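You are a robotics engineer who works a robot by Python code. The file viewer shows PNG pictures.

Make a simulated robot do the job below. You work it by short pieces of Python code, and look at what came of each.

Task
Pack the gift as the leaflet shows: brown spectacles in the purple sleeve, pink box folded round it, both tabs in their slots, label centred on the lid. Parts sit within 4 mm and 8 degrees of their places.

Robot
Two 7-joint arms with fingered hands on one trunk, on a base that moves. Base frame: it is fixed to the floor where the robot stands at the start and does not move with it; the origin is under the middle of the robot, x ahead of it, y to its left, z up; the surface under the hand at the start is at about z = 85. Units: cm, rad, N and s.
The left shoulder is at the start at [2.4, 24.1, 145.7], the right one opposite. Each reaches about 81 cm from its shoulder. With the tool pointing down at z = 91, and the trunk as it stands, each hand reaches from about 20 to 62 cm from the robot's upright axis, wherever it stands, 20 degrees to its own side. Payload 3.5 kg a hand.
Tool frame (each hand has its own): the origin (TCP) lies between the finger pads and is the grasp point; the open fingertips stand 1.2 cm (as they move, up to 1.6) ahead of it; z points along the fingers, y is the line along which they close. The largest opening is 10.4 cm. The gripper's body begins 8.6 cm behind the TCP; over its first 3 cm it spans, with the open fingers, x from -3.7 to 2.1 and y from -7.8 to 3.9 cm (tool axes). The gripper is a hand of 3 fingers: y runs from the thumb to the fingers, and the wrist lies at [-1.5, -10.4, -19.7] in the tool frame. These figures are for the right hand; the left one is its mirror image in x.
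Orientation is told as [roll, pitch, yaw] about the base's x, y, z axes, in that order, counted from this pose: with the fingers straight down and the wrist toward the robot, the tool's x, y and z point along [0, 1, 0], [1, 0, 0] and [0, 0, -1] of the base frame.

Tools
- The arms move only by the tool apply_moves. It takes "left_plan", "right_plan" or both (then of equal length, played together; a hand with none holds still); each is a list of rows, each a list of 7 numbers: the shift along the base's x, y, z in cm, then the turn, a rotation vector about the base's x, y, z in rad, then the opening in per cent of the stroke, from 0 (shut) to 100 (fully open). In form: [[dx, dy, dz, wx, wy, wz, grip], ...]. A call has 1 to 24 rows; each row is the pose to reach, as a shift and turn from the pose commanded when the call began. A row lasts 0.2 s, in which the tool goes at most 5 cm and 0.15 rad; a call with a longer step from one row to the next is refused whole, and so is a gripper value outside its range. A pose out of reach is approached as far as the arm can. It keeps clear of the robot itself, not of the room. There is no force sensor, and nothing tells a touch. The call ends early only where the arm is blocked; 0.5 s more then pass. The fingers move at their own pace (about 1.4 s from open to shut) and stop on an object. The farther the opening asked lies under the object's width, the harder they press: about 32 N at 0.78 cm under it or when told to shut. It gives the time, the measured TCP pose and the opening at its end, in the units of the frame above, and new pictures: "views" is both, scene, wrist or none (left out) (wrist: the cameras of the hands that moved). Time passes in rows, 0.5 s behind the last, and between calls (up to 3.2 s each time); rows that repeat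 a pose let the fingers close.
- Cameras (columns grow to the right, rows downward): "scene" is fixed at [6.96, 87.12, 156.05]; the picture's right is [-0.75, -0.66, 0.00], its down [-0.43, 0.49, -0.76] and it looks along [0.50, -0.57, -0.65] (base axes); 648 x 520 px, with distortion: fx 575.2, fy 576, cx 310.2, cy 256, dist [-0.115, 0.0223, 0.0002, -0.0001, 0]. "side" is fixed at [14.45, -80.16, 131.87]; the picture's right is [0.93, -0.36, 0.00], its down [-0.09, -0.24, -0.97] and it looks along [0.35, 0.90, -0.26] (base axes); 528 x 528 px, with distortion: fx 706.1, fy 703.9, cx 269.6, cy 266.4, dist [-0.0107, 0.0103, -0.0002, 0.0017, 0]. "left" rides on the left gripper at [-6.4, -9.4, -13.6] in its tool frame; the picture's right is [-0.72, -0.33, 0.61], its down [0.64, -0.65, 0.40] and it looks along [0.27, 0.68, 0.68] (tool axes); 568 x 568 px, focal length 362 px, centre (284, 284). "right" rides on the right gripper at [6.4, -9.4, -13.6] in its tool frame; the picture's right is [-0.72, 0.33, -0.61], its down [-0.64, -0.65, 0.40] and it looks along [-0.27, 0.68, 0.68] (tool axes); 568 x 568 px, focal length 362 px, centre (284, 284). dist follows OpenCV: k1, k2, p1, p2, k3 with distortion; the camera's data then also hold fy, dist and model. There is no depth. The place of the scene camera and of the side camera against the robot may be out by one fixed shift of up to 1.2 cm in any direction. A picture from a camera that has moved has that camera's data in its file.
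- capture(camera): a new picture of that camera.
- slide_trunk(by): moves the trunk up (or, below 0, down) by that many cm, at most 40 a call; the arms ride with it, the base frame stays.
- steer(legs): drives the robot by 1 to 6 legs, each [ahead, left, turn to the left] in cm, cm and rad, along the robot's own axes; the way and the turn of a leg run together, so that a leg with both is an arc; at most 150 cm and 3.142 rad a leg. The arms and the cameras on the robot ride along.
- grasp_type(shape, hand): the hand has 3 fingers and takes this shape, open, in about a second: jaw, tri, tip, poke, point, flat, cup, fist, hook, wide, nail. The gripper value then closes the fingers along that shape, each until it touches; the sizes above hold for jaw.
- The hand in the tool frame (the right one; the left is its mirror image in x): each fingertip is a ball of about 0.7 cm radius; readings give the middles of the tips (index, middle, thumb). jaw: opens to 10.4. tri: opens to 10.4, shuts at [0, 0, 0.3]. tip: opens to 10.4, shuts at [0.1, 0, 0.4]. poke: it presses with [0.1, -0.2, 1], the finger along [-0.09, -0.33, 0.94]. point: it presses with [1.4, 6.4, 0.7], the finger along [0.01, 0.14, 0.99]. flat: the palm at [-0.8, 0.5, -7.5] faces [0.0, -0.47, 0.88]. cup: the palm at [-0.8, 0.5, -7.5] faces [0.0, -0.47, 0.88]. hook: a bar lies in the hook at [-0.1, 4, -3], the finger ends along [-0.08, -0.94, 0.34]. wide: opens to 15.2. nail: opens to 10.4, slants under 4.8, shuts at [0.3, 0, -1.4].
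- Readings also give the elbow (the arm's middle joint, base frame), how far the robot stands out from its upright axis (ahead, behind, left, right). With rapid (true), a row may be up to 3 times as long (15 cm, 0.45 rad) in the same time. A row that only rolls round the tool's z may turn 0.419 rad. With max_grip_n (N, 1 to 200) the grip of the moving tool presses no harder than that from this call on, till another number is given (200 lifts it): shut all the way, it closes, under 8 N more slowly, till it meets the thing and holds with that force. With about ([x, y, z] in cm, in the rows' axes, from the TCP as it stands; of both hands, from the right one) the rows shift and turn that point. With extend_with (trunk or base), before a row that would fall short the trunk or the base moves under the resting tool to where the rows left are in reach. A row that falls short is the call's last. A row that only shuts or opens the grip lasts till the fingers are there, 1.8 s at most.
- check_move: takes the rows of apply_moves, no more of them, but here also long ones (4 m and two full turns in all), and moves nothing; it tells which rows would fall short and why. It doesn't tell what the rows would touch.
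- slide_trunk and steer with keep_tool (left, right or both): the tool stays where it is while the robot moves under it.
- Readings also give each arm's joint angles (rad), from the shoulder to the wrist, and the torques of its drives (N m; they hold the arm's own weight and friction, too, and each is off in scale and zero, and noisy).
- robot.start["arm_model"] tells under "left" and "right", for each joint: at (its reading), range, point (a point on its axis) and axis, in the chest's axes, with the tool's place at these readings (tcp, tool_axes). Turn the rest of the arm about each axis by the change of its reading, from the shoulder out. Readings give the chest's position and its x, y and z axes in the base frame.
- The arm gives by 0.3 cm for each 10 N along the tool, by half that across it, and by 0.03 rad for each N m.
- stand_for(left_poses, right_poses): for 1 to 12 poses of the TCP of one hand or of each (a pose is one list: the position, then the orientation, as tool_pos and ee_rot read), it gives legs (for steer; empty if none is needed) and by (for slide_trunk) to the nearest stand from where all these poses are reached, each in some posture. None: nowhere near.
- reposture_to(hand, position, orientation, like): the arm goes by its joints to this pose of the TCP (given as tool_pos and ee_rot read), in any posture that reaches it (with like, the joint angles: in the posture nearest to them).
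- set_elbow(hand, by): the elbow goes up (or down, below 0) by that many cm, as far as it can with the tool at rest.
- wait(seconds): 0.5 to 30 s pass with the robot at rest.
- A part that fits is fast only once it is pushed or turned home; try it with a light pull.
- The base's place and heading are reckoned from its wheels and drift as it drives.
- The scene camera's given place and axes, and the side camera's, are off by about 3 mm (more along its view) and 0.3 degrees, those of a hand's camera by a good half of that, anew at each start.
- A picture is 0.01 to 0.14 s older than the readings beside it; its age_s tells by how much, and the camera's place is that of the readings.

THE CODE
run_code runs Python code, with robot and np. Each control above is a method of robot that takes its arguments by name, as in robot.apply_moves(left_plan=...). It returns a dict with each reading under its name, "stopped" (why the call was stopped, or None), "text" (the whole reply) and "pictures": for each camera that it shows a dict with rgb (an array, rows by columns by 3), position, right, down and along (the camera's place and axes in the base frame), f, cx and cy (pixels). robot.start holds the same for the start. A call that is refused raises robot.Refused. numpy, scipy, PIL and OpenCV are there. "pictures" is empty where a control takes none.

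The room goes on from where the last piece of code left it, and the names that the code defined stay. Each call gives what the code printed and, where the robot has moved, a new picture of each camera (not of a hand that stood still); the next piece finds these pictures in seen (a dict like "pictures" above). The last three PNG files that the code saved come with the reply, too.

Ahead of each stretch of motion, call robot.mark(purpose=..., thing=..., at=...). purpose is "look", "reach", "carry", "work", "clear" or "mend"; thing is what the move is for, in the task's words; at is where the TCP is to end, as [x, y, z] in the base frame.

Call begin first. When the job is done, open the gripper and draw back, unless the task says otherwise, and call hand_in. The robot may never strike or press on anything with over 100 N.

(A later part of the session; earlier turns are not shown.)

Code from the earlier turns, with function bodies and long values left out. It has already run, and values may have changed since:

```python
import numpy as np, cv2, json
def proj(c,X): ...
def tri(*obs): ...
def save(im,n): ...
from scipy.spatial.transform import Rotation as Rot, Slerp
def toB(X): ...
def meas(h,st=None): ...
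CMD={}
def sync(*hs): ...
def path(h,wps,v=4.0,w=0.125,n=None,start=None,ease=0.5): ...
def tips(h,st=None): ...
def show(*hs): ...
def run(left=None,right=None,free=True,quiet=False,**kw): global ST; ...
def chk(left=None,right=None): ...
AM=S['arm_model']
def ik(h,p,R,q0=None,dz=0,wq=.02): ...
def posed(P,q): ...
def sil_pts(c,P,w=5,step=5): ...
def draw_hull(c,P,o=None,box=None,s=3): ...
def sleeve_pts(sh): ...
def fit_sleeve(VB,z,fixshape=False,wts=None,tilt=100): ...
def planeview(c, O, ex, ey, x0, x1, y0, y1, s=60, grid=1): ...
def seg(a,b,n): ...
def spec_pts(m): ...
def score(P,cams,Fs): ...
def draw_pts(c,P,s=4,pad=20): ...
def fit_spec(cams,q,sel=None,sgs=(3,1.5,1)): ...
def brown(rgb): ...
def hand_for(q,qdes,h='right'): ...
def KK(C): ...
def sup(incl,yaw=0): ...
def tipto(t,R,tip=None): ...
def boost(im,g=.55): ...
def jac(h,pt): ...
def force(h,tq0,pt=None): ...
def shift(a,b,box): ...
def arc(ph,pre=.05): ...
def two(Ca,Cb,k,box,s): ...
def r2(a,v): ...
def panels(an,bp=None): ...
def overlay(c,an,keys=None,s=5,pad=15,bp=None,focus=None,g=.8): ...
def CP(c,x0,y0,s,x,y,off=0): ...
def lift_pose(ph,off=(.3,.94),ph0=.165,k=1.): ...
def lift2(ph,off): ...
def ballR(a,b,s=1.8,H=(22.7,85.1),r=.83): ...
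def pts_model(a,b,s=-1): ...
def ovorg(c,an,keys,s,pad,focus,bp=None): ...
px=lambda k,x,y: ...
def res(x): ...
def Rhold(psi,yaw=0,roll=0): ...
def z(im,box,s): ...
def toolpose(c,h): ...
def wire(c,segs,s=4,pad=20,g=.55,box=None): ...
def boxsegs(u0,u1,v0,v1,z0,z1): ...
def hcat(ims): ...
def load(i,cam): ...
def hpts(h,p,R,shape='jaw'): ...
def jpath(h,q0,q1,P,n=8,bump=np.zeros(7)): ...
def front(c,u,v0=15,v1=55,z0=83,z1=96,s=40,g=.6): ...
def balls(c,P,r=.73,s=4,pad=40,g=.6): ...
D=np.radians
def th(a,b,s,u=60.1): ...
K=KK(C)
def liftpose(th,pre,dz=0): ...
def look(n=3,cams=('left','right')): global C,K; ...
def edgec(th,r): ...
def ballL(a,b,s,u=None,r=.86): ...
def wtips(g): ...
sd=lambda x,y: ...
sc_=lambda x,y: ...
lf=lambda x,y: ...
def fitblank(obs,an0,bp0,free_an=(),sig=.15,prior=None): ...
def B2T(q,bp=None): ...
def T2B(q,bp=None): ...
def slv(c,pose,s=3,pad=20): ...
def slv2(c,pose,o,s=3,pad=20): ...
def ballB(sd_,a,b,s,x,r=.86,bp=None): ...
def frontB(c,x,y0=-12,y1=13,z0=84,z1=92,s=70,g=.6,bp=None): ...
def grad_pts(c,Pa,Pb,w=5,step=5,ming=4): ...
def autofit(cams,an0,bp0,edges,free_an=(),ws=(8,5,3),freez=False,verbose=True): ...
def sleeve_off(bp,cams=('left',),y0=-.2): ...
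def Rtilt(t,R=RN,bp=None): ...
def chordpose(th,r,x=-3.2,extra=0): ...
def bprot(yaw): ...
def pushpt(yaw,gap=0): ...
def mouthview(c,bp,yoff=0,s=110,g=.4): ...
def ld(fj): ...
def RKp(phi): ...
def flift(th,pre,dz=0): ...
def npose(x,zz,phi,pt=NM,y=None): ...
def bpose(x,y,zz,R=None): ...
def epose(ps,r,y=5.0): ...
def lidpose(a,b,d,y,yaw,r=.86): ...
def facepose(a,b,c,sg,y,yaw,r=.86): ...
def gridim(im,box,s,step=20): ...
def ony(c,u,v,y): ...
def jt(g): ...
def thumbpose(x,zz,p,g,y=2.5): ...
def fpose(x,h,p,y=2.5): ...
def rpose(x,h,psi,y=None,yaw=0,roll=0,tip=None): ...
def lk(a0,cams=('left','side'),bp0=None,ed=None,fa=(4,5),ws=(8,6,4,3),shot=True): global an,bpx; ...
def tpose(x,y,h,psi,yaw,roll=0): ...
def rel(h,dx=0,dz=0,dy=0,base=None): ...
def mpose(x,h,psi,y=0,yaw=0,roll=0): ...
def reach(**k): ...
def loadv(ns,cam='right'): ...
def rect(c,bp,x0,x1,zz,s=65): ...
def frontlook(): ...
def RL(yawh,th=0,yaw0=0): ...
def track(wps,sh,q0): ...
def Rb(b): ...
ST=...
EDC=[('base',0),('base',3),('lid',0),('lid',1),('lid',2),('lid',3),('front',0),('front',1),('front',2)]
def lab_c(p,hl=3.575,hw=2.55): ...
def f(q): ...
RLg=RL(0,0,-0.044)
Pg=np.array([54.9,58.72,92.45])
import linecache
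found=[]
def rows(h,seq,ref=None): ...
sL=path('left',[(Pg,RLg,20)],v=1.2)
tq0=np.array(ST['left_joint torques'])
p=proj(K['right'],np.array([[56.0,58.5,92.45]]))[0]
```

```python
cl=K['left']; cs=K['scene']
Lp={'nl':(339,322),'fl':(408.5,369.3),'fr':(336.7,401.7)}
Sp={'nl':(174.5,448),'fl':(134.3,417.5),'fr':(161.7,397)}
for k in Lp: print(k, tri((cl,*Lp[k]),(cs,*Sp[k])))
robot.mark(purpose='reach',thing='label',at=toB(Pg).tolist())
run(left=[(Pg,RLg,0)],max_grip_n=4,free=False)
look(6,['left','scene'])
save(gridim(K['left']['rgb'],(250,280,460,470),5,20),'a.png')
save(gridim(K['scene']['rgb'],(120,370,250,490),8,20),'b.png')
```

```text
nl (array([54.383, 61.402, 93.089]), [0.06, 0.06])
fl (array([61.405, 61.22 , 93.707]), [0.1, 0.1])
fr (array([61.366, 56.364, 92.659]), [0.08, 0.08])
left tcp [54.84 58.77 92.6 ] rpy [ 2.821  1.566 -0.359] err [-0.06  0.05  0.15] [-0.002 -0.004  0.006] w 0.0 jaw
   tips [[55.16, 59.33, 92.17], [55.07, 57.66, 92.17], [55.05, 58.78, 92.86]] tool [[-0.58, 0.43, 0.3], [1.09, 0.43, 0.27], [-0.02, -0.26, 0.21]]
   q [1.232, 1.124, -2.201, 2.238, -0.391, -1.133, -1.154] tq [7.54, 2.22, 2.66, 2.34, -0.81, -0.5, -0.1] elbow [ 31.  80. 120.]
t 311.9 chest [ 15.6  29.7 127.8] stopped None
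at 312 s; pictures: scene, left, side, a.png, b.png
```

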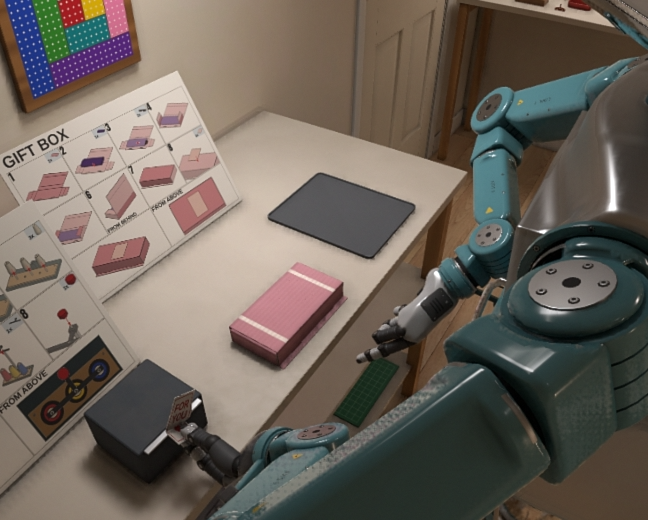

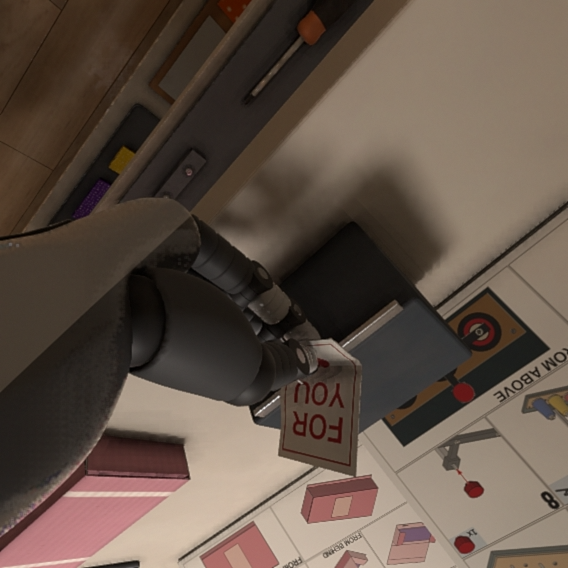

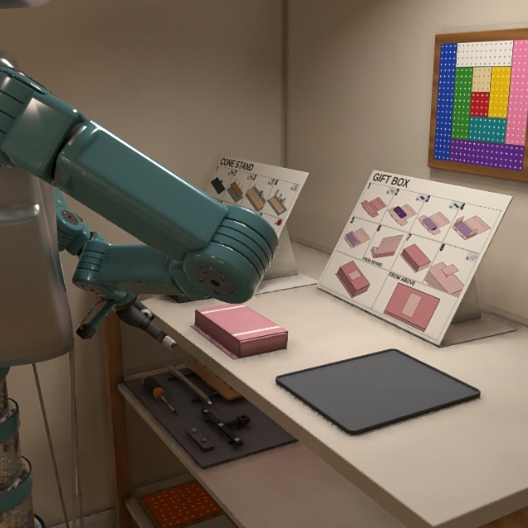

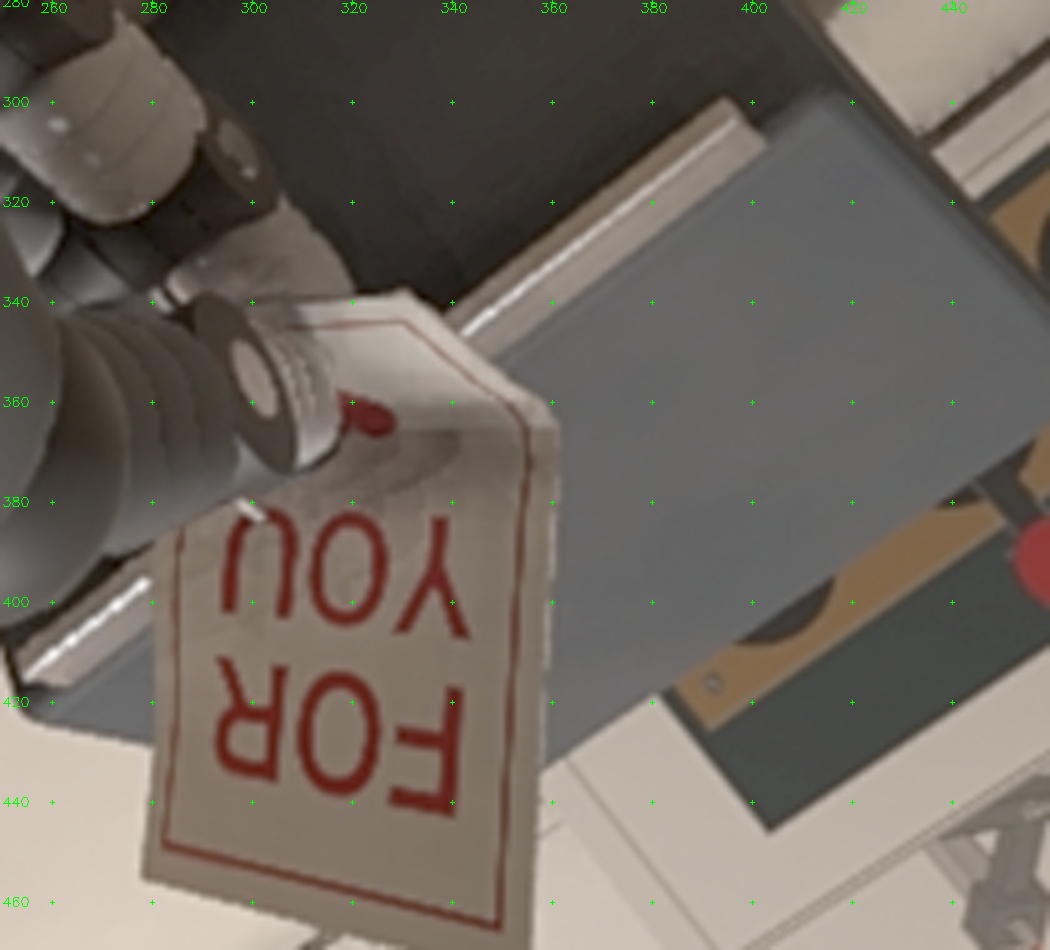

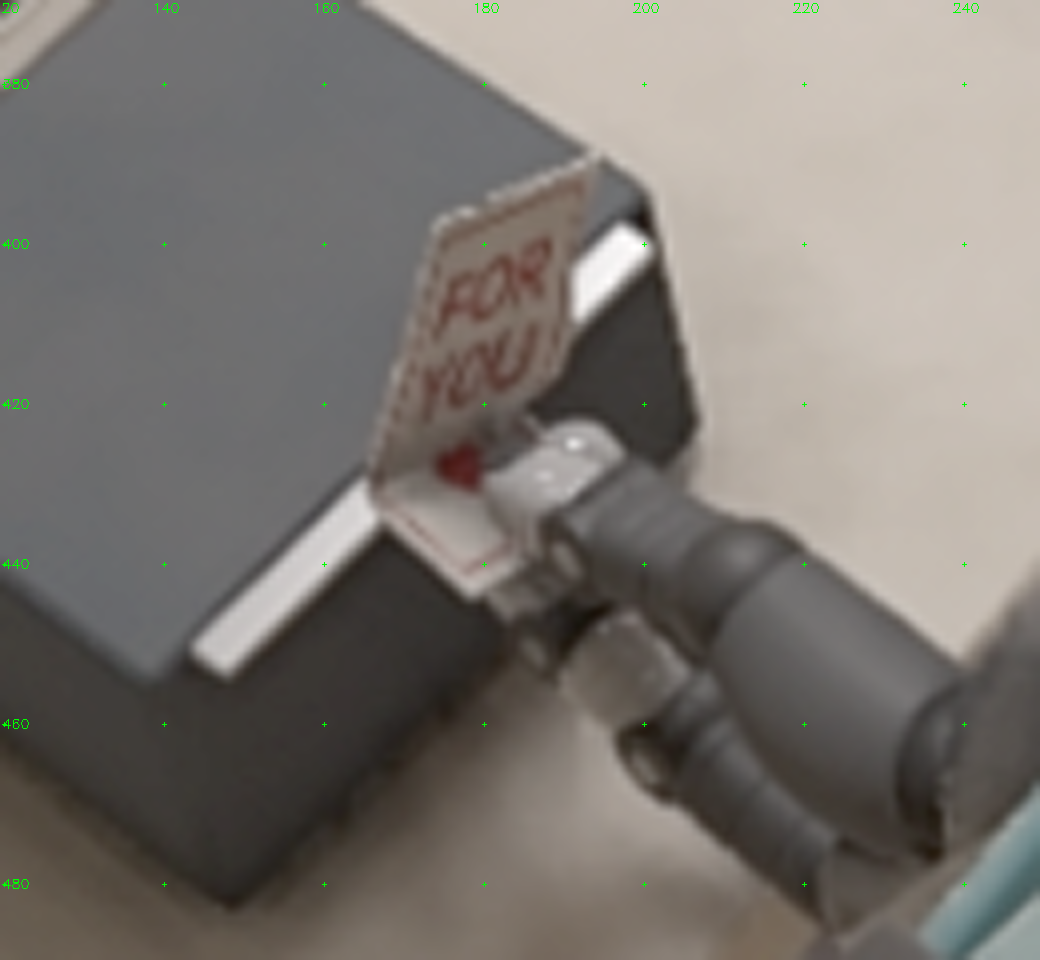

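```python
look(10,['left','scene','right'])
cl=K['left']; cs=K['scene']
def circ(c,box,s,h='left'):
    im=gridim(c['rgb'],box,s,20)
    for t,col in zip(tips(h),[(255,0,0),(0,255,0),(0,128,255)]):
        p=proj(c,t[None])[0]; rr=0.7*c['f']/np.linalg.norm(t-c['position'])
        cv2.circle(im,(int((p[0]-box[0]+.5)*s),int((p[1]-box[1]+.5)*s)),int(rr*s),col,1)
    return im
save(circ(cl,(255,315,385,490),6),'a.png')
save(circ(cs,(155,380,215,460),13),'b.png')
Lp={'nl':(331,337.7),'fl':(356,475),'fr':(278,455.5),'kl':(361,363)}
Sp={'nl':(178.5,444),'fl':(174,396.5),'fr':(194.5,388.3),'kl':(165,430.5)}
for k in Lp: print(k, tri((cl,*Lp[k]),(cs,*Sp[k])))
```

```text
nl (array([54.098, 60.831, 93.554]), [0.02, 0.02])
fl (array([56.726, 57.777, 97.882]), [0.06, 0.06])
fr (array([57.213, 53.898, 94.924]), [0.04, 0.04])
kl (array([56.526, 60.575, 94.088]), [0.08, 0.08])
at 312 s; pictures: a.png, b.png
```

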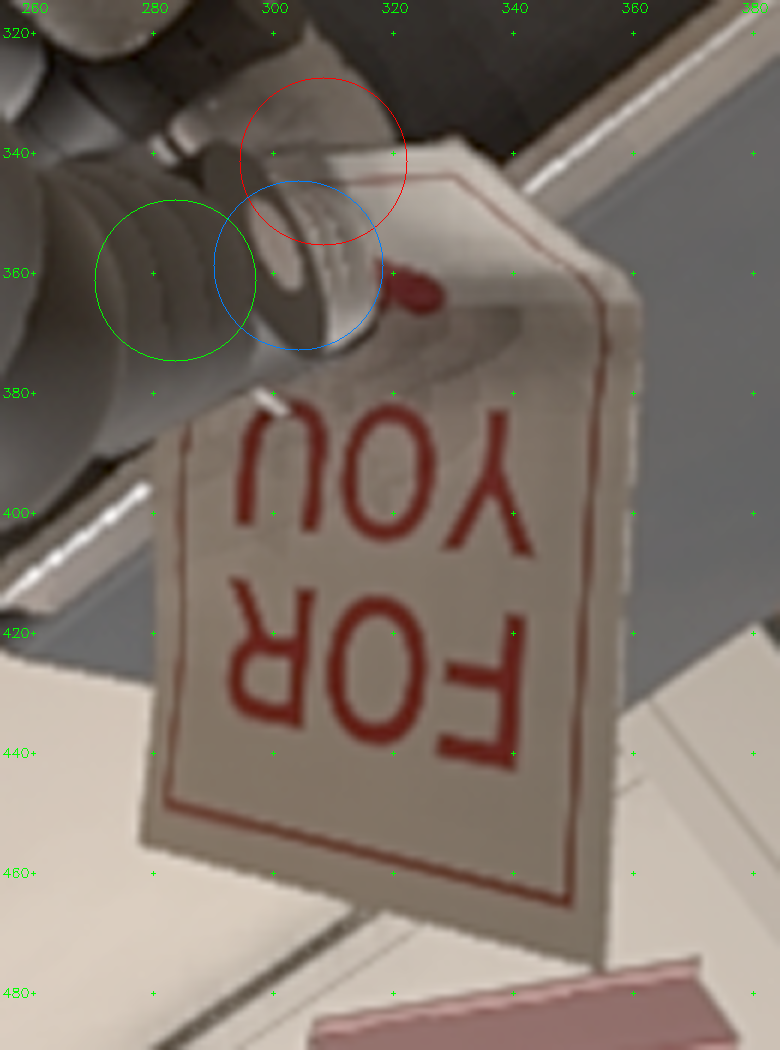

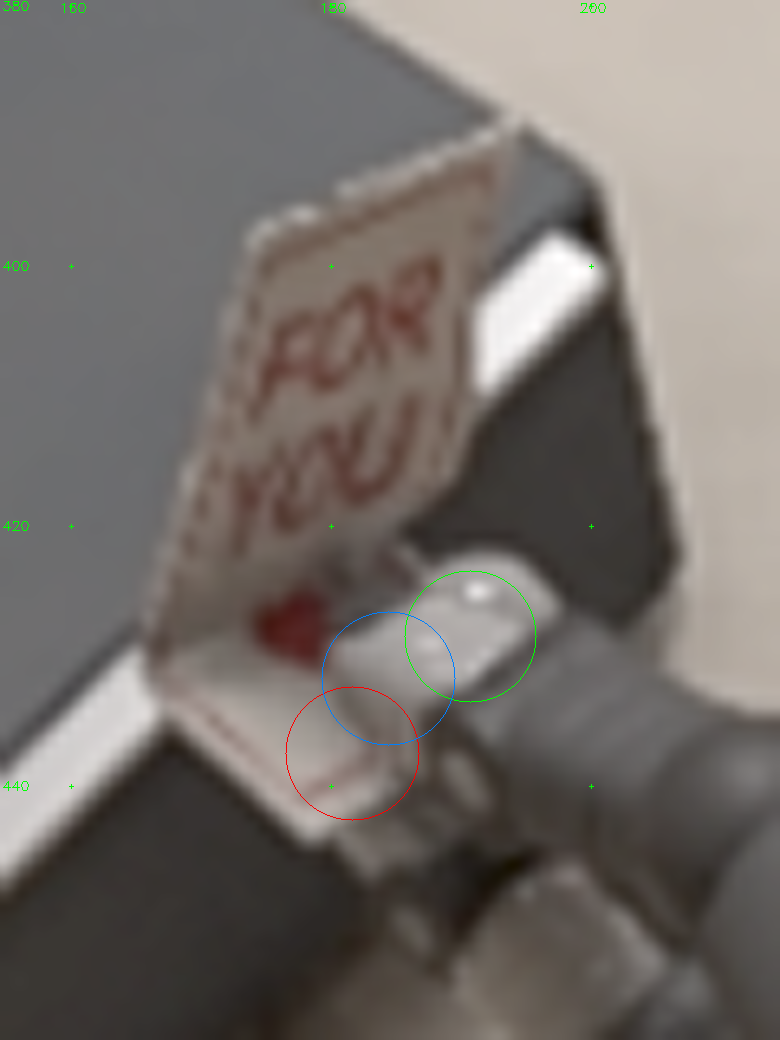

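```python
sync('left')
P1=np.array([53.0,55.5,97.0])
sL=path('left',[([53.3,58.6,94.2],RLg,0),(P1,RLg,0)],v=1.3)
print(len(sL)); assert reach(left=sL)
robot.mark(purpose='carry',thing='label',at=toB(np.array([57,28.5,91])).tolist())
run(left=sL)
look(8,['left','scene','right'])
cl=K['left']; cs=K['scene']
save(circ(cl,(240,280,460,490),4),'a.png')
p=proj(cs,meas('left')[0][None])[0]; x,y=int(p[0]),int(p[1])
save(circ(cs,(x-70,y-55,x+35,y+35),9),'b.png')
```

```text
6
left tcp [53.32 55.49 96.94] rpy [-0.438  1.565  2.66 ] err [ 0.32 -0.01 -0.06] [0.003 0.005 0.   ] w 0.0 jaw
   tips [[53.82, 56.06, 96.29], [53.68, 54.39, 96.42], [53.42, 55.42, 97.35]] tool [[-0.58, 0.65, 0.48], [1.09, 0.52, 0.41], [0.07, -0.41, 0.1]]
   q [1.21, 1.122, -2.089, 2.431, -0.271, -1.293, -1.306] tq [7.24, 2.43, 2.72, 2.82, -0.9, -0.36, -0.08] elbow [ 31.  79. 120.]
t 313.5 chest [ 15.7  29.7 127.8] stopped None
at 314 s; pictures: scene, left, side, a.png, b.png
```

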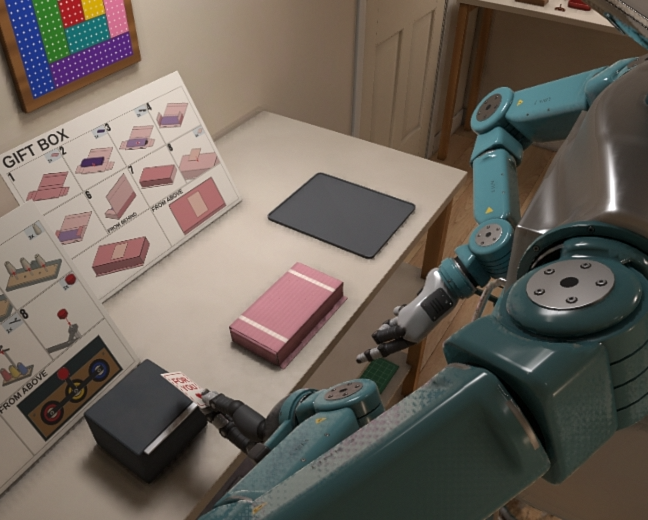

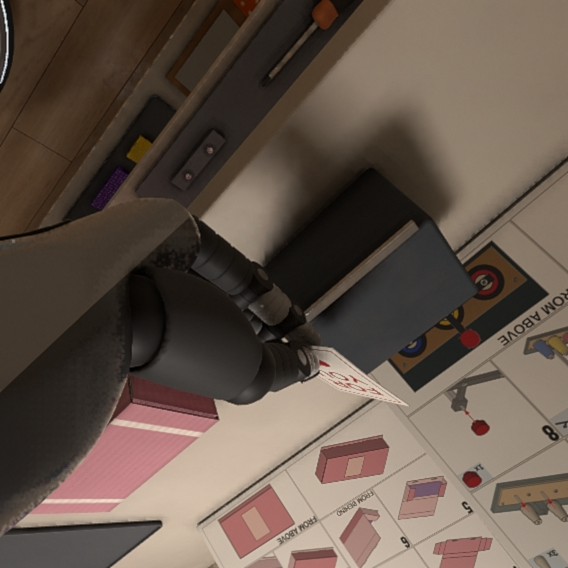

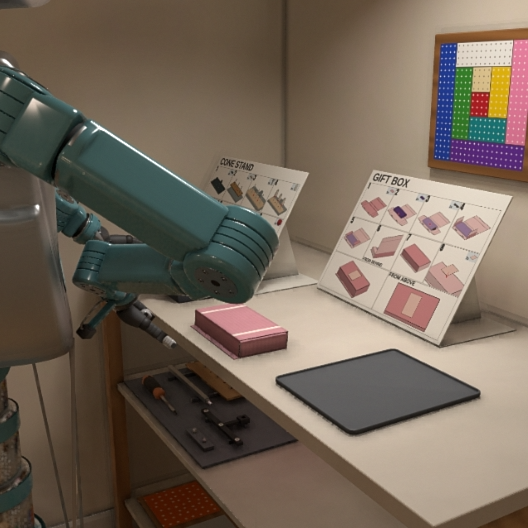

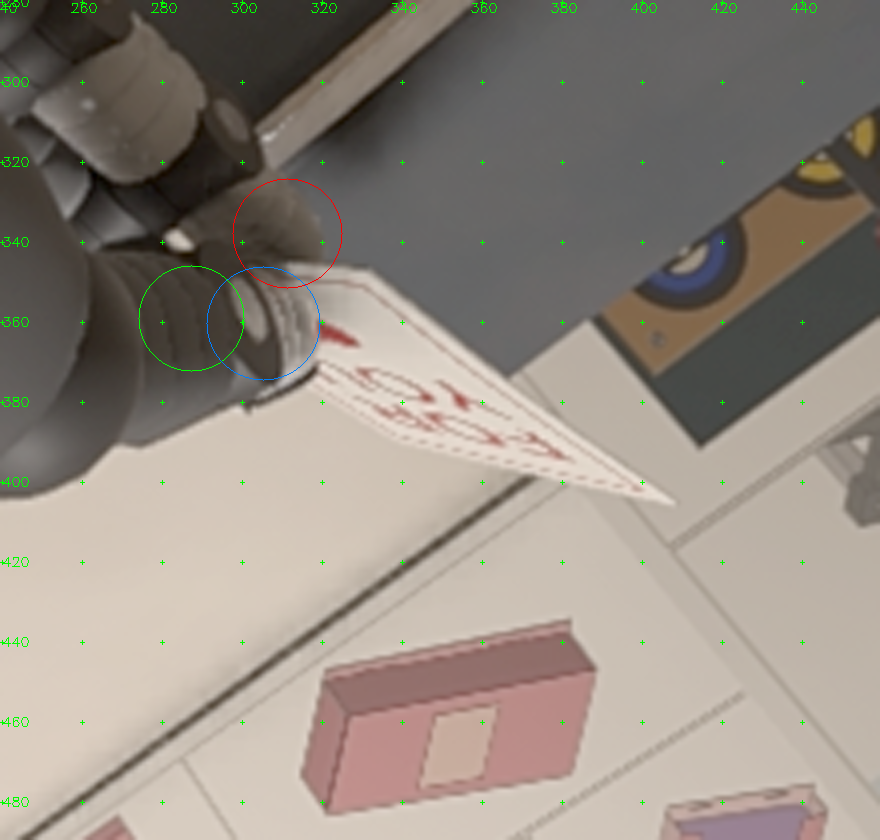

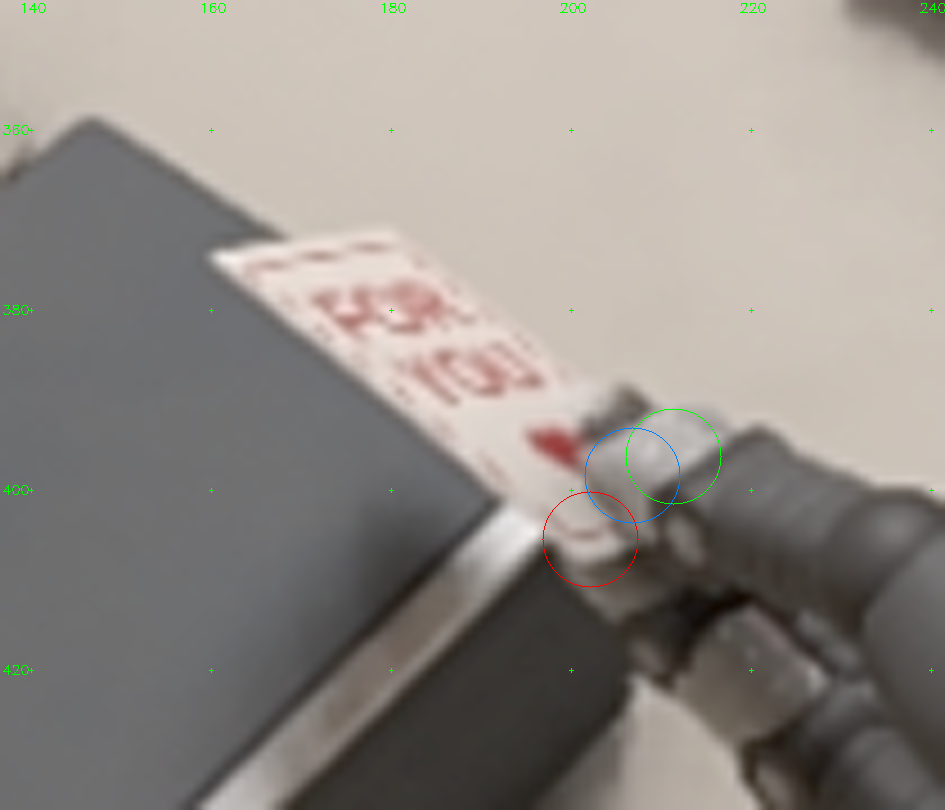

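```python
Lp={'nl':(332,346.7),'fl':(409,405.9),'fr':(339,389.5)}
Sp={'nl':(201,408.5),'fl':(159.0,374),'fr':(180,371)}
X={}
for k in Lp: X[k]=tri((cl,*Lp[k]),(cs,*Sp[k]))[0]; print(k, tri((cl,*Lp[k]),(cs,*Sp[k])))
print(np.linalg.norm(X['nl']-X['fl']),np.linalg.norm(X['fr']-X['fl']))
a=X['fl']-X['nl']; a/=np.linalg.norm(a); b=X['fl']-X['fr']; b/=np.linalg.norm(b); print(a,b,a@b,np.cross(a,b))
p,R=meas('left')
for k in X: print(k,(X[k]-p)@R)
print('nr',X['nl']+X['fr']-X['fl'],(X['nl']+X['fr']-X['fl']-p)@R)
save(z(cs['rgb'],(185,375,235,425),18),'a.png')
save(z(cl['rgb'],(270,320,360,400),11),'b.png')
pr=proj(K['right'],p[None])[0]; print(pr)
save(cv2.resize(K['right']['rgb'],None,fx=1.6,fy=1.6,interpolation=cv2.INTER_CUBIC),'c.png')
```

```text
nl (array([52.503, 57.371, 98.307]), [0.06, 0.06])
fl (array([59.502, 56.913, 99.64 ]), [0.09, 0.09])
fr (array([59.842, 53.466, 96.283]), [0.01, 0.01])
7.1392687681333316 4.823346345476783
[ 0.98  -0.064  0.187] [-0.07   0.715  0.696] 0.015090887058252808 [-0.178 -0.695  0.696]
nl [-1.842 -1.358 -0.907]
fl [-1.693 -2.728  6.098]
fr [1.744 0.618 6.605]
nr [52.843 53.924 94.95 ] [ 1.595  1.988 -0.4  ]
[437.748 220.459]
at 314 s; pictures: a.png, b.png, c.png
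```

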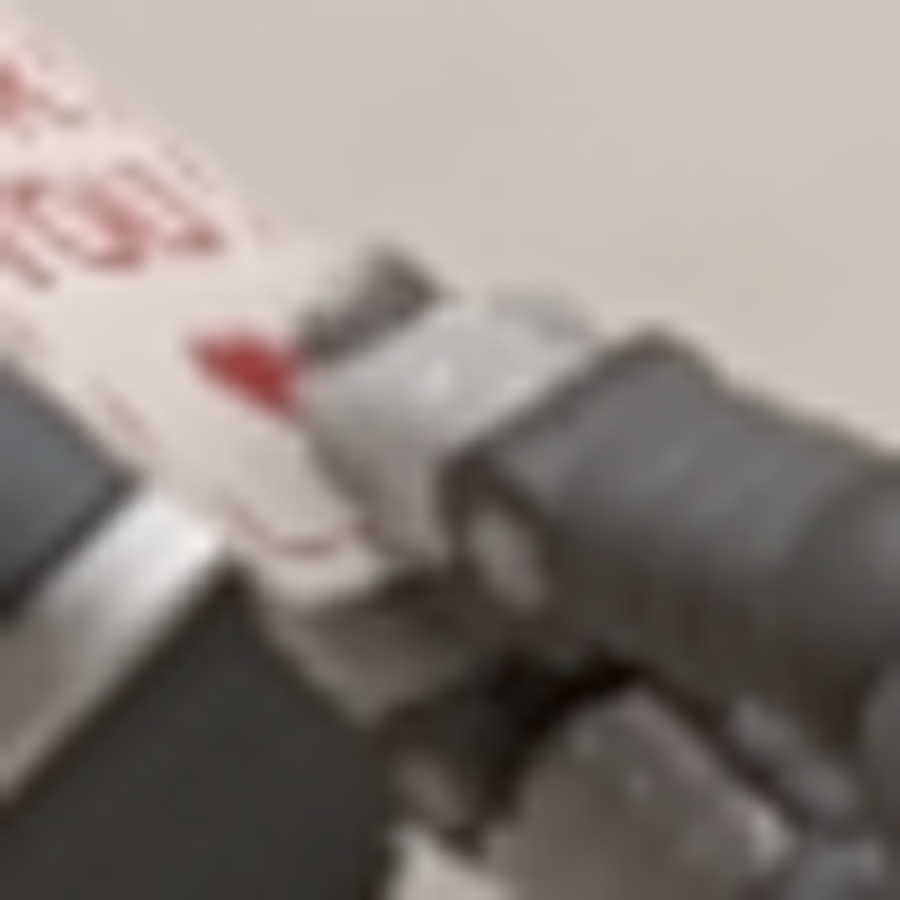

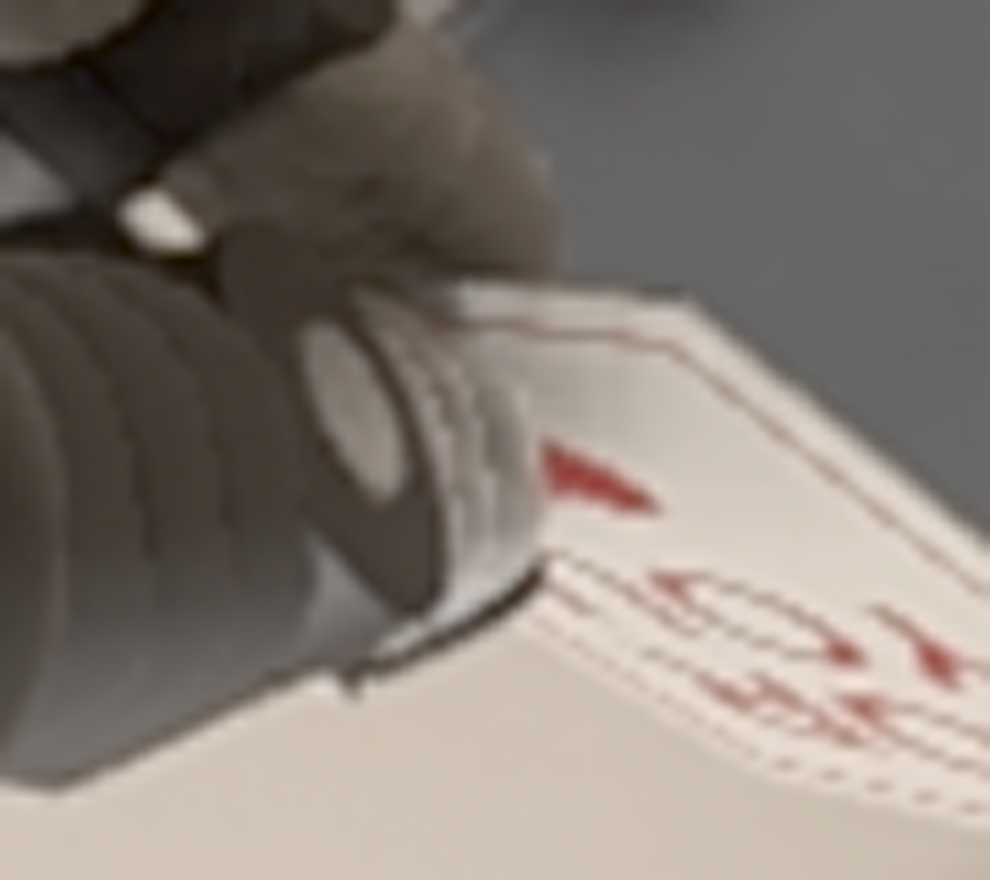

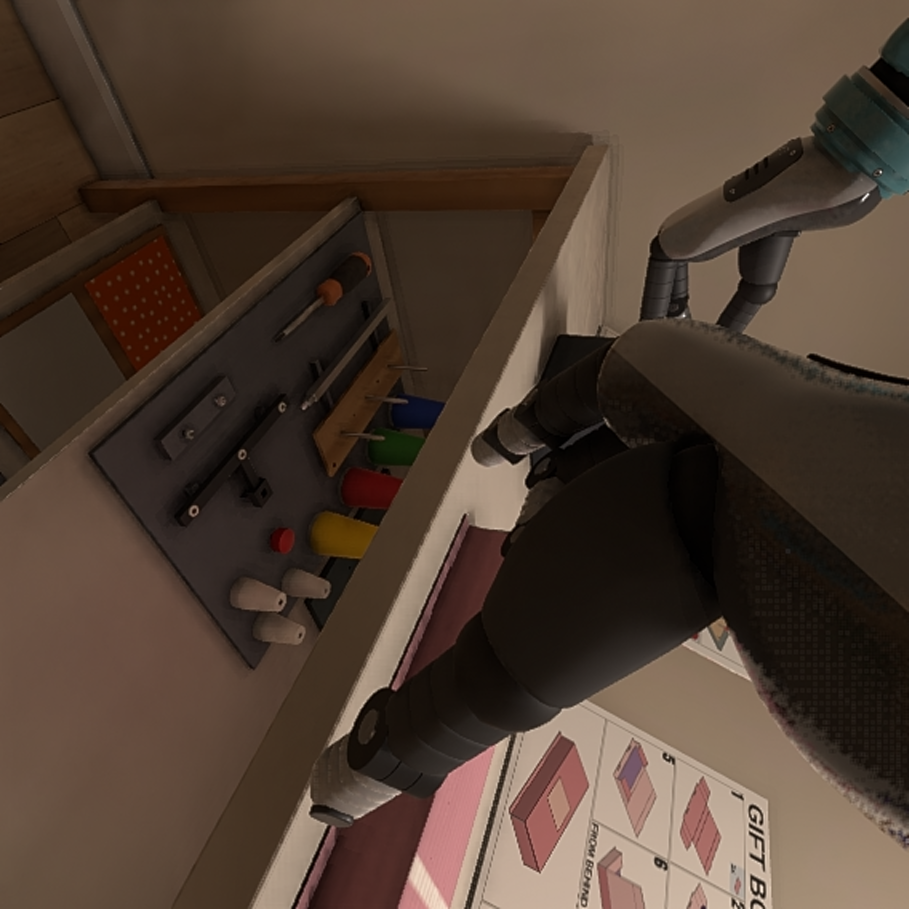

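```python
p,R=meas('left')
a_=(X['fl']-X['nl'])@R; a_/=np.linalg.norm(a_); b_=(X['fl']-X['fr'])@R; b_-=a_*(a_@b_); b_/=np.linalg.norm(b_)
LT=np.stack([a_,b_,np.cross(a_,b_)],1); Ft=(X['fl']-p)@R-2.55*b_
print(LT,Ft)
def labpose(F,th,yaw):
    Rw=Rot.from_euler('yz',[np.radians(th),yaw]).as_matrix()
    Rt=Rw@LT.T
    return np.array(F)-Rt@Ft,Rt
Cl=np.array([60.1,28.5,88.37]); yl=-0.027
exl=np.array([np.cos(yl),np.sin(yl),0]); F0=Cl+3.575*exl
ph,Rh=labpose(F0+[0,0,1.8],21,yl); pp,Rp=labpose(F0,21,yl)
print(ph,Rh, 'wrist',ph+Rh@[1.5,-10.4,-19.7],'cam',ph+Rh@[-6.4,-9.4,-13.6])
Rm=Slerp([0,1],Rot.from_matrix([R,Rh]))(0.5).as_matrix()
sL=path('left',[([55.5,42,97],Rm,0),(ph,Rh,0)],v=2.6)
print(len(sL))
chk(left=sL+[(pp,Rp,0),(pp+[-2.5,0,0.8],Rp,0),(pp+[-8,3,5],Rp,0)])
show('right')
```

```text
[[ 0.021 -0.713  0.701]
 [-0.192 -0.691 -0.697]
 [ 0.981 -0.12  -0.151]] [ 0.125 -0.966  6.404]
[57.714 28.755 92.683] [[ 0.251 -0.447  0.858]
 [-0.72  -0.679 -0.143]
 [ 0.647 -0.582 -0.493]] wrist [ 45.836  37.558 109.414] cam [ 48.639  41.693 100.716]
13
every row is in reach
left fingertips at the last pose, as now bent (base frame): [[44.1, 38.7, 95.0], [44.7, 37.6, 96.2], [44.5, 39.1, 96.1]]
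right tcp [43.13 27.41 89.27] rpy [-0.738  0.003  1.543] err [ 0.15  0.05 -0.04] [ 0.     0.002 -0.   ] w 10.42 tip
   tips [[43.45, 33.19, 89.17], [40.68, 27.09, 93.39], [43.07, 21.38, 89.25]] tool [[-0.06, 5.78, 0.17], [-0.96, -0.4, -4.69], [-0.06, -6.03, 0.1]]
   q [1.056, 0.562, -2.044, 2.309, -0.284, -1.131, 0.454] tq [8.56, 0.56, 4.2, 4.36, -0.5, 0.15, 0.12] elbow [ 39.  -9. 111.]
t 313.5 chest [ 15.7  29.7 127.8] stopped None
at 314 s; pictures: scene, side
```

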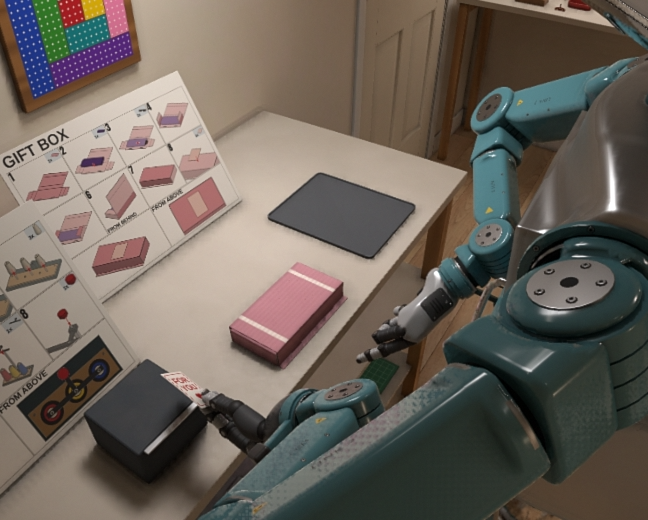

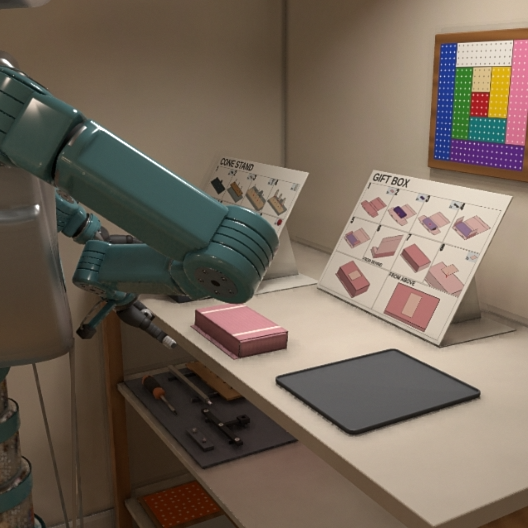

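```python
sync()
for psi in (90,80,72):
  for roll in (0,):
    Rr=Rhold(D(psi),yl,roll)
    for P in ([63.6,24,94],[63.3,28.4,89.3],[60,28.5,89.3],[57,28.6,89.3]):
        q,e=ik('right',np.array(P,float),Rr); print(psi,P,q.round(2),round(e,2))
print(np.array(AM['right']['range']).round(2).T)
q,e=ik('left',pp,Rp); print(q.round(2),e); print(np.array(AM['left']['range']).round(2).T)
```

```text
90 [63.6, 24, 94] [ 1.04  0.37 -1.01  1.29  1.43 -1.24 -0.88] 0.0
90 [63.3, 28.4, 89.3] [ 0.99  0.23 -1.04  1.14  1.36 -1.16 -0.92] 0.0
90 [60, 28.5, 89.3] [ 0.98  0.33 -1.14  1.34  1.36 -1.09 -0.78] 0.0
90 [57, 28.6, 89.3] [ 1.    0.41 -1.24  1.5   1.36 -1.02 -0.66] 0.0
80 [63.6, 24, 94] [ 1.08  0.49 -1.18  1.48  1.38 -1.02 -0.8 ] 0.0
80 [63.3, 28.4, 89.3] [ 1.03  0.35 -1.23  1.35  1.31 -0.93 -0.81] 0.0
80 [60, 28.5, 89.3] [ 1.08  0.43 -1.37  1.52  1.28 -0.85 -0.64] 0.0
80 [57, 28.6, 89.3] [ 1.15  0.49 -1.52  1.66  1.23 -0.77 -0.47] 0.0
72 [63.6, 24, 94] [ 1.18  0.57 -1.38  1.61  1.3  -0.81 -0.69] 0.0
72 [63.3, 28.4, 89.3] [ 1.15  0.43 -1.48  1.48  1.22 -0.71 -0.64] 0.0
72 [60, 28.5, 89.3] [ 1.3   0.48 -1.74  1.63  1.13 -0.57 -0.35] 0.0
72 [57, 28.6, 89.3] [ 1.71  0.31 -2.34  1.76  0.52 -0.24  0.69] 0.0
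[[-1.15 -0.4  -2.57  0.03 -2.86 -2.01 -3.  ]
 [ 2.97  2.57  2.57  2.51  2.86  2.01  3.  ]]
[ 1.13  0.47 -1.68  1.92  0.47 -0.86 -0.96] 3.6625770446742675e-05
[[-1.15 -0.4  -2.57  0.03 -2.86 -2.01 -3.  ]
 [ 2.97  2.57  2.57  2.51  2.86  2.01  3.  ]]
at 314 s; pictures: none, as the robot has not moved
```

```python
Rr=Rhold(D(88),yl,0); Pr=np.array([63.6,23.3,94.0])
N=16
sL=path('left',[([55.5,42,97],Rm,0),(ph,Rh,0)],v=2.6,n=N)
sR=path('right',[([52,21,95.5],Rhold(D(66),yl,0),45),(Pr,Rr,18)],v=2.6,n=N)
print(len(sL),len(sR))
def pts(h,p,R):
    s=1 if h=='right' else -1
    Q=np.array([[0,0,0],[0,3,-3],[0,-3,-4],[0,3,-7],[0,-4,-9],[-1.5*s,-10.4,-19.7],[6.4*s,-9.4,-13.6],[0,-4,-13]]+([[0,-1,6.4],[1.9,.8,6.6]] if h=='left' else []))
    return p+Q@R.T
print([round(float(np.min(np.linalg.norm(pts('left',*a[:2])[:,None]-pts('right',*b[:2])[None],axis=2))),1) for a,b in zip(sL,sR)])
chk(left=sL,right=sR)
assert reach(left=sL,right=sR)
robot.mark(purpose='carry',thing='label',at=toB(pp).tolist())
run(left=sL,right=sR)
look(8,['left','scene','right','side'])
cl=K['left']; cs=K['scene']; cr=K['right']; cd=K['side']
def crop(c,P,hw,hh,s):
    p=proj(c,np.array(P,float)[None])[0]; H,W=c['rgb'].shape[:2]
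    x=int(np.clip(p[0],hw,W-hw)); y=int(np.clip(p[1],hh,H-hh))
    return gridim(c['rgb'],(x-hw,y-hh,x+hw,y+hh),s,20)
save(crop(cs,Cl,70,62,8),'a.png'); save(crop(cd,Cl+[0,0,2],70,50,8),'b.png')
```

```text
16 16
[25.3, 24.6, 23.7, 22.8, 21.6, 20.4, 18.9, 17.1, 15.0, 13.2, 11.6, 10.4, 8.7, 7.4, 5.8, 4.6]
every row is in reach
left fingertips at the last pose, as now bent (base frame): [[52.4, 36.9, 91.8], [53.1, 35.9, 93.0], [52.8, 37.3, 92.9]]
right fingertips at the last pose, as now bent (base frame): [[58.7, 38.4, 93.9], [60.1, 32.3, 98.9], [60.1, 26.6, 94.0]]
left tcp [57.52 28.79 92.62] rpy [ 0.928  0.615 -2.152] err [-0.2   0.03 -0.06] [-0.009 -0.002 -0.003] w 0.0 jaw
   tips [[57.5, 28.69, 91.63], [57.83, 27.57, 92.9], [57.8, 29.0, 92.85]] tool [[-0.58, 0.65, 0.48], [1.13, 0.53, 0.31], [0.07, -0.41, 0.1]]
   q [1.164, 0.483, -1.677, 1.965, 0.499, -0.888, -0.955] tq [11.84, 0.53, 4.21, 2.29, -0.42, 0.56, 0.0] elbow [ 42.  65. 114.]
right tcp [63.58 23.33 94.  ] rpy [-0.036  0.001  1.541] err [-0.02  0.03  0.  ] [-0.001 -0.001 -0.003] w 1.81 tip
   tips [[63.55, 24.93, 93.59], [64.37, 23.0, 98.8], [63.53, 21.66, 93.73]] tool [[0.09, 1.6, 0.41], [-0.97, -0.31, -4.77], [0.01, -1.67, 0.27]]
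   q [1.588, 0.449, -1.958, 1.342, 2.18, -0.682, -1.021] tq [15.31, 0.78, 6.34, 0.0, 0.41, 0.26, 0.08] elbow [ 46.  -5. 125.]
t 317.9 chest [ 15.6  29.7 127.8] stopped None
at 318 s; pictures: scene, right, left, side, a.png, b.png
```

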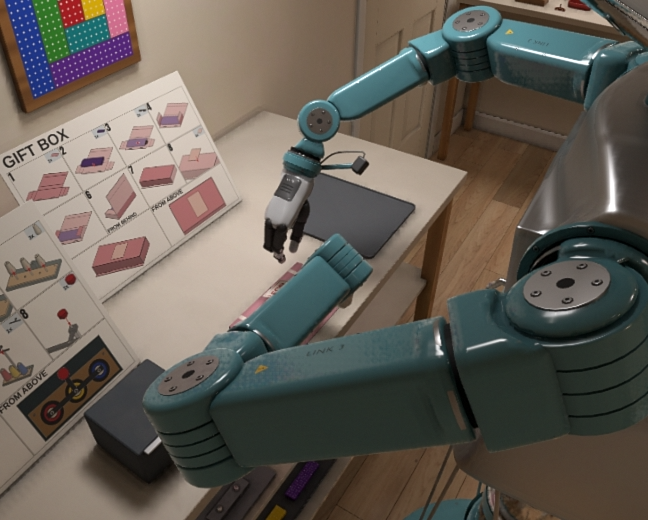

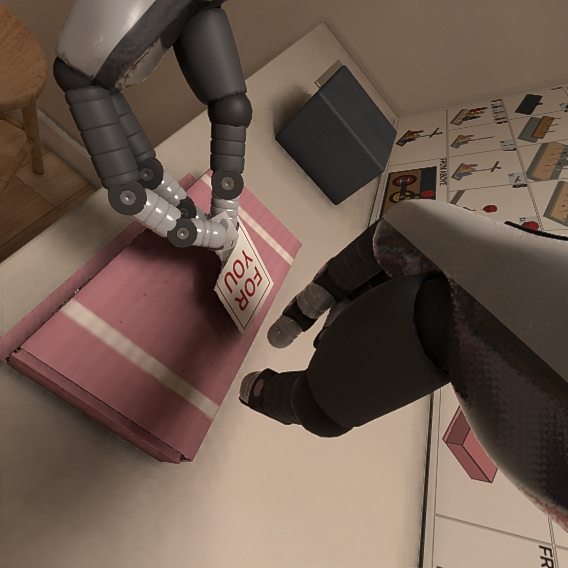

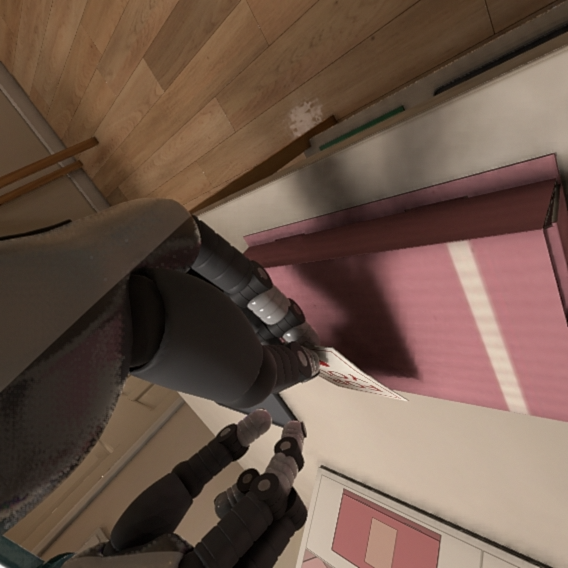

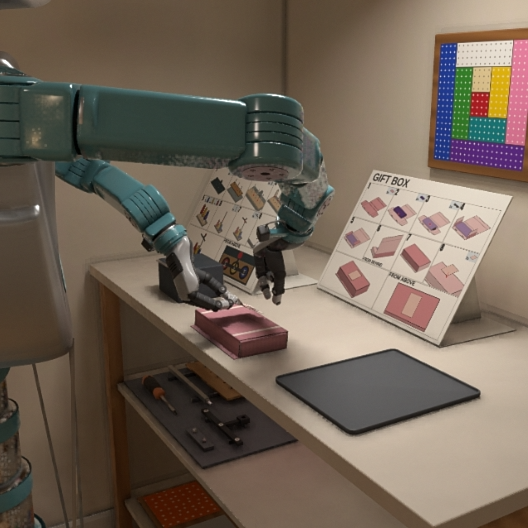

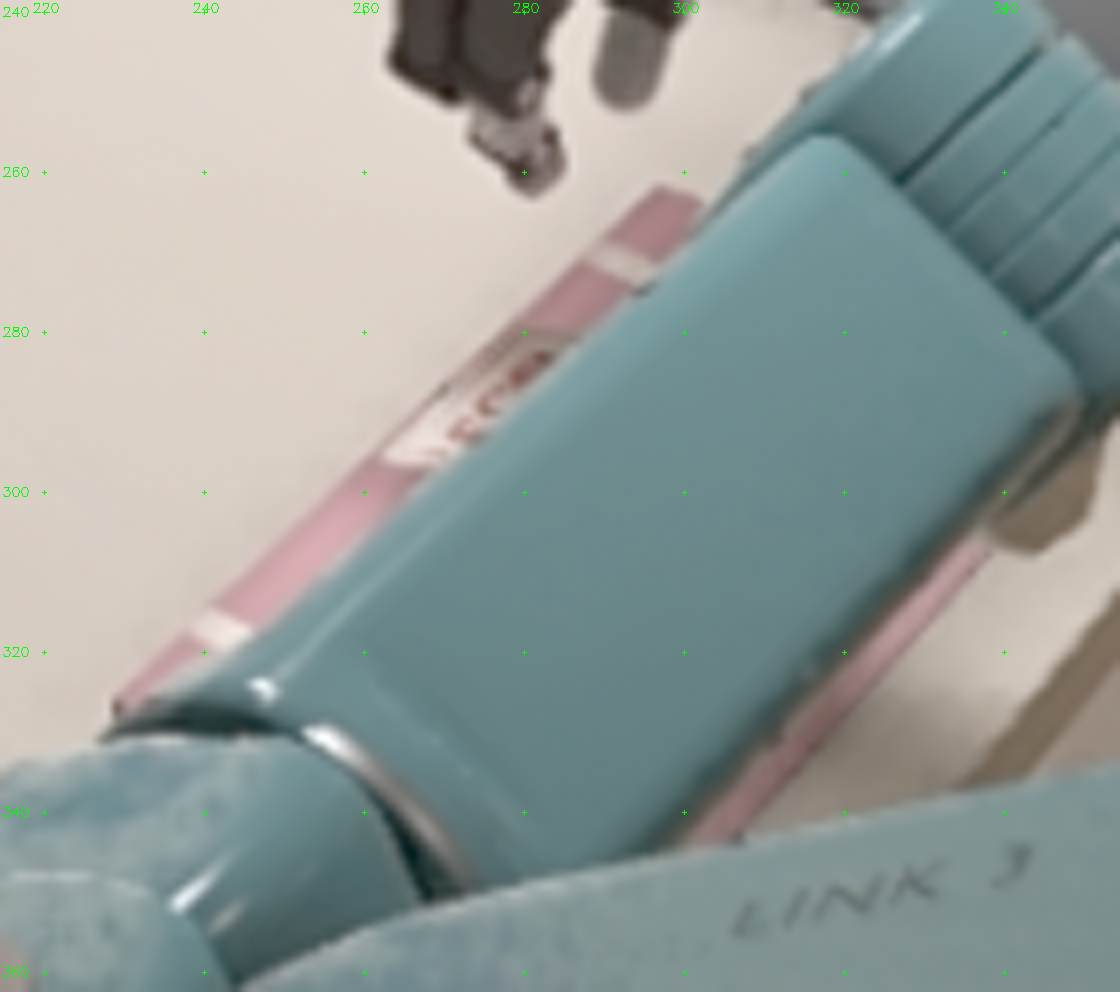

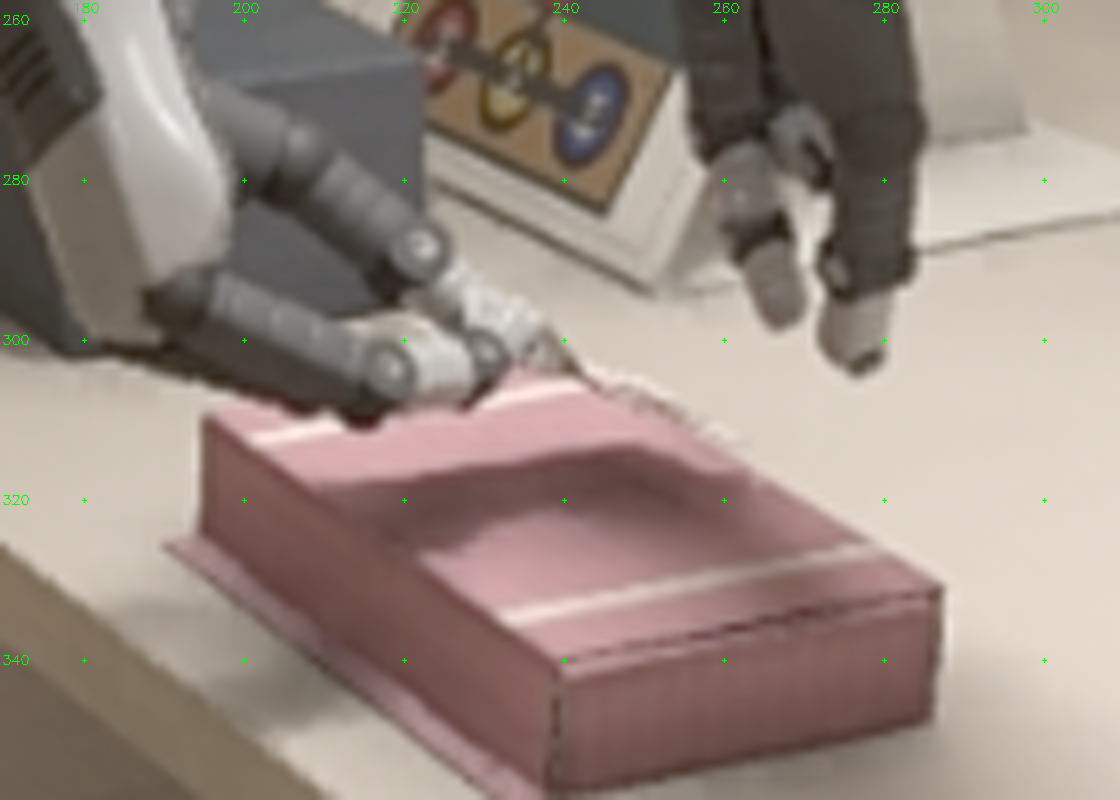

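```python
save(gridim(cr['rgb'],(160,160,320,350),6,20),'a.png')
save(gridim(cr['rgb'],(0,280,240,480),5,20),'b.png')
save(gridim(cl['rgb'],(280,140,568,440),4,20),'c.png')
print(cr['position'],cl['position'])
print(EDC)
```

```text
[ 56.224  13.898 107.295] [ 48.379  41.718 100.589]
[('base', 0), ('base', 3), ('lid', 0), ('lid', 1), ('lid', 2), ('lid', 3), ('front', 0), ('front', 1), ('front', 2)]
at 318 s; pictures: a.png, b.png, c.png
```

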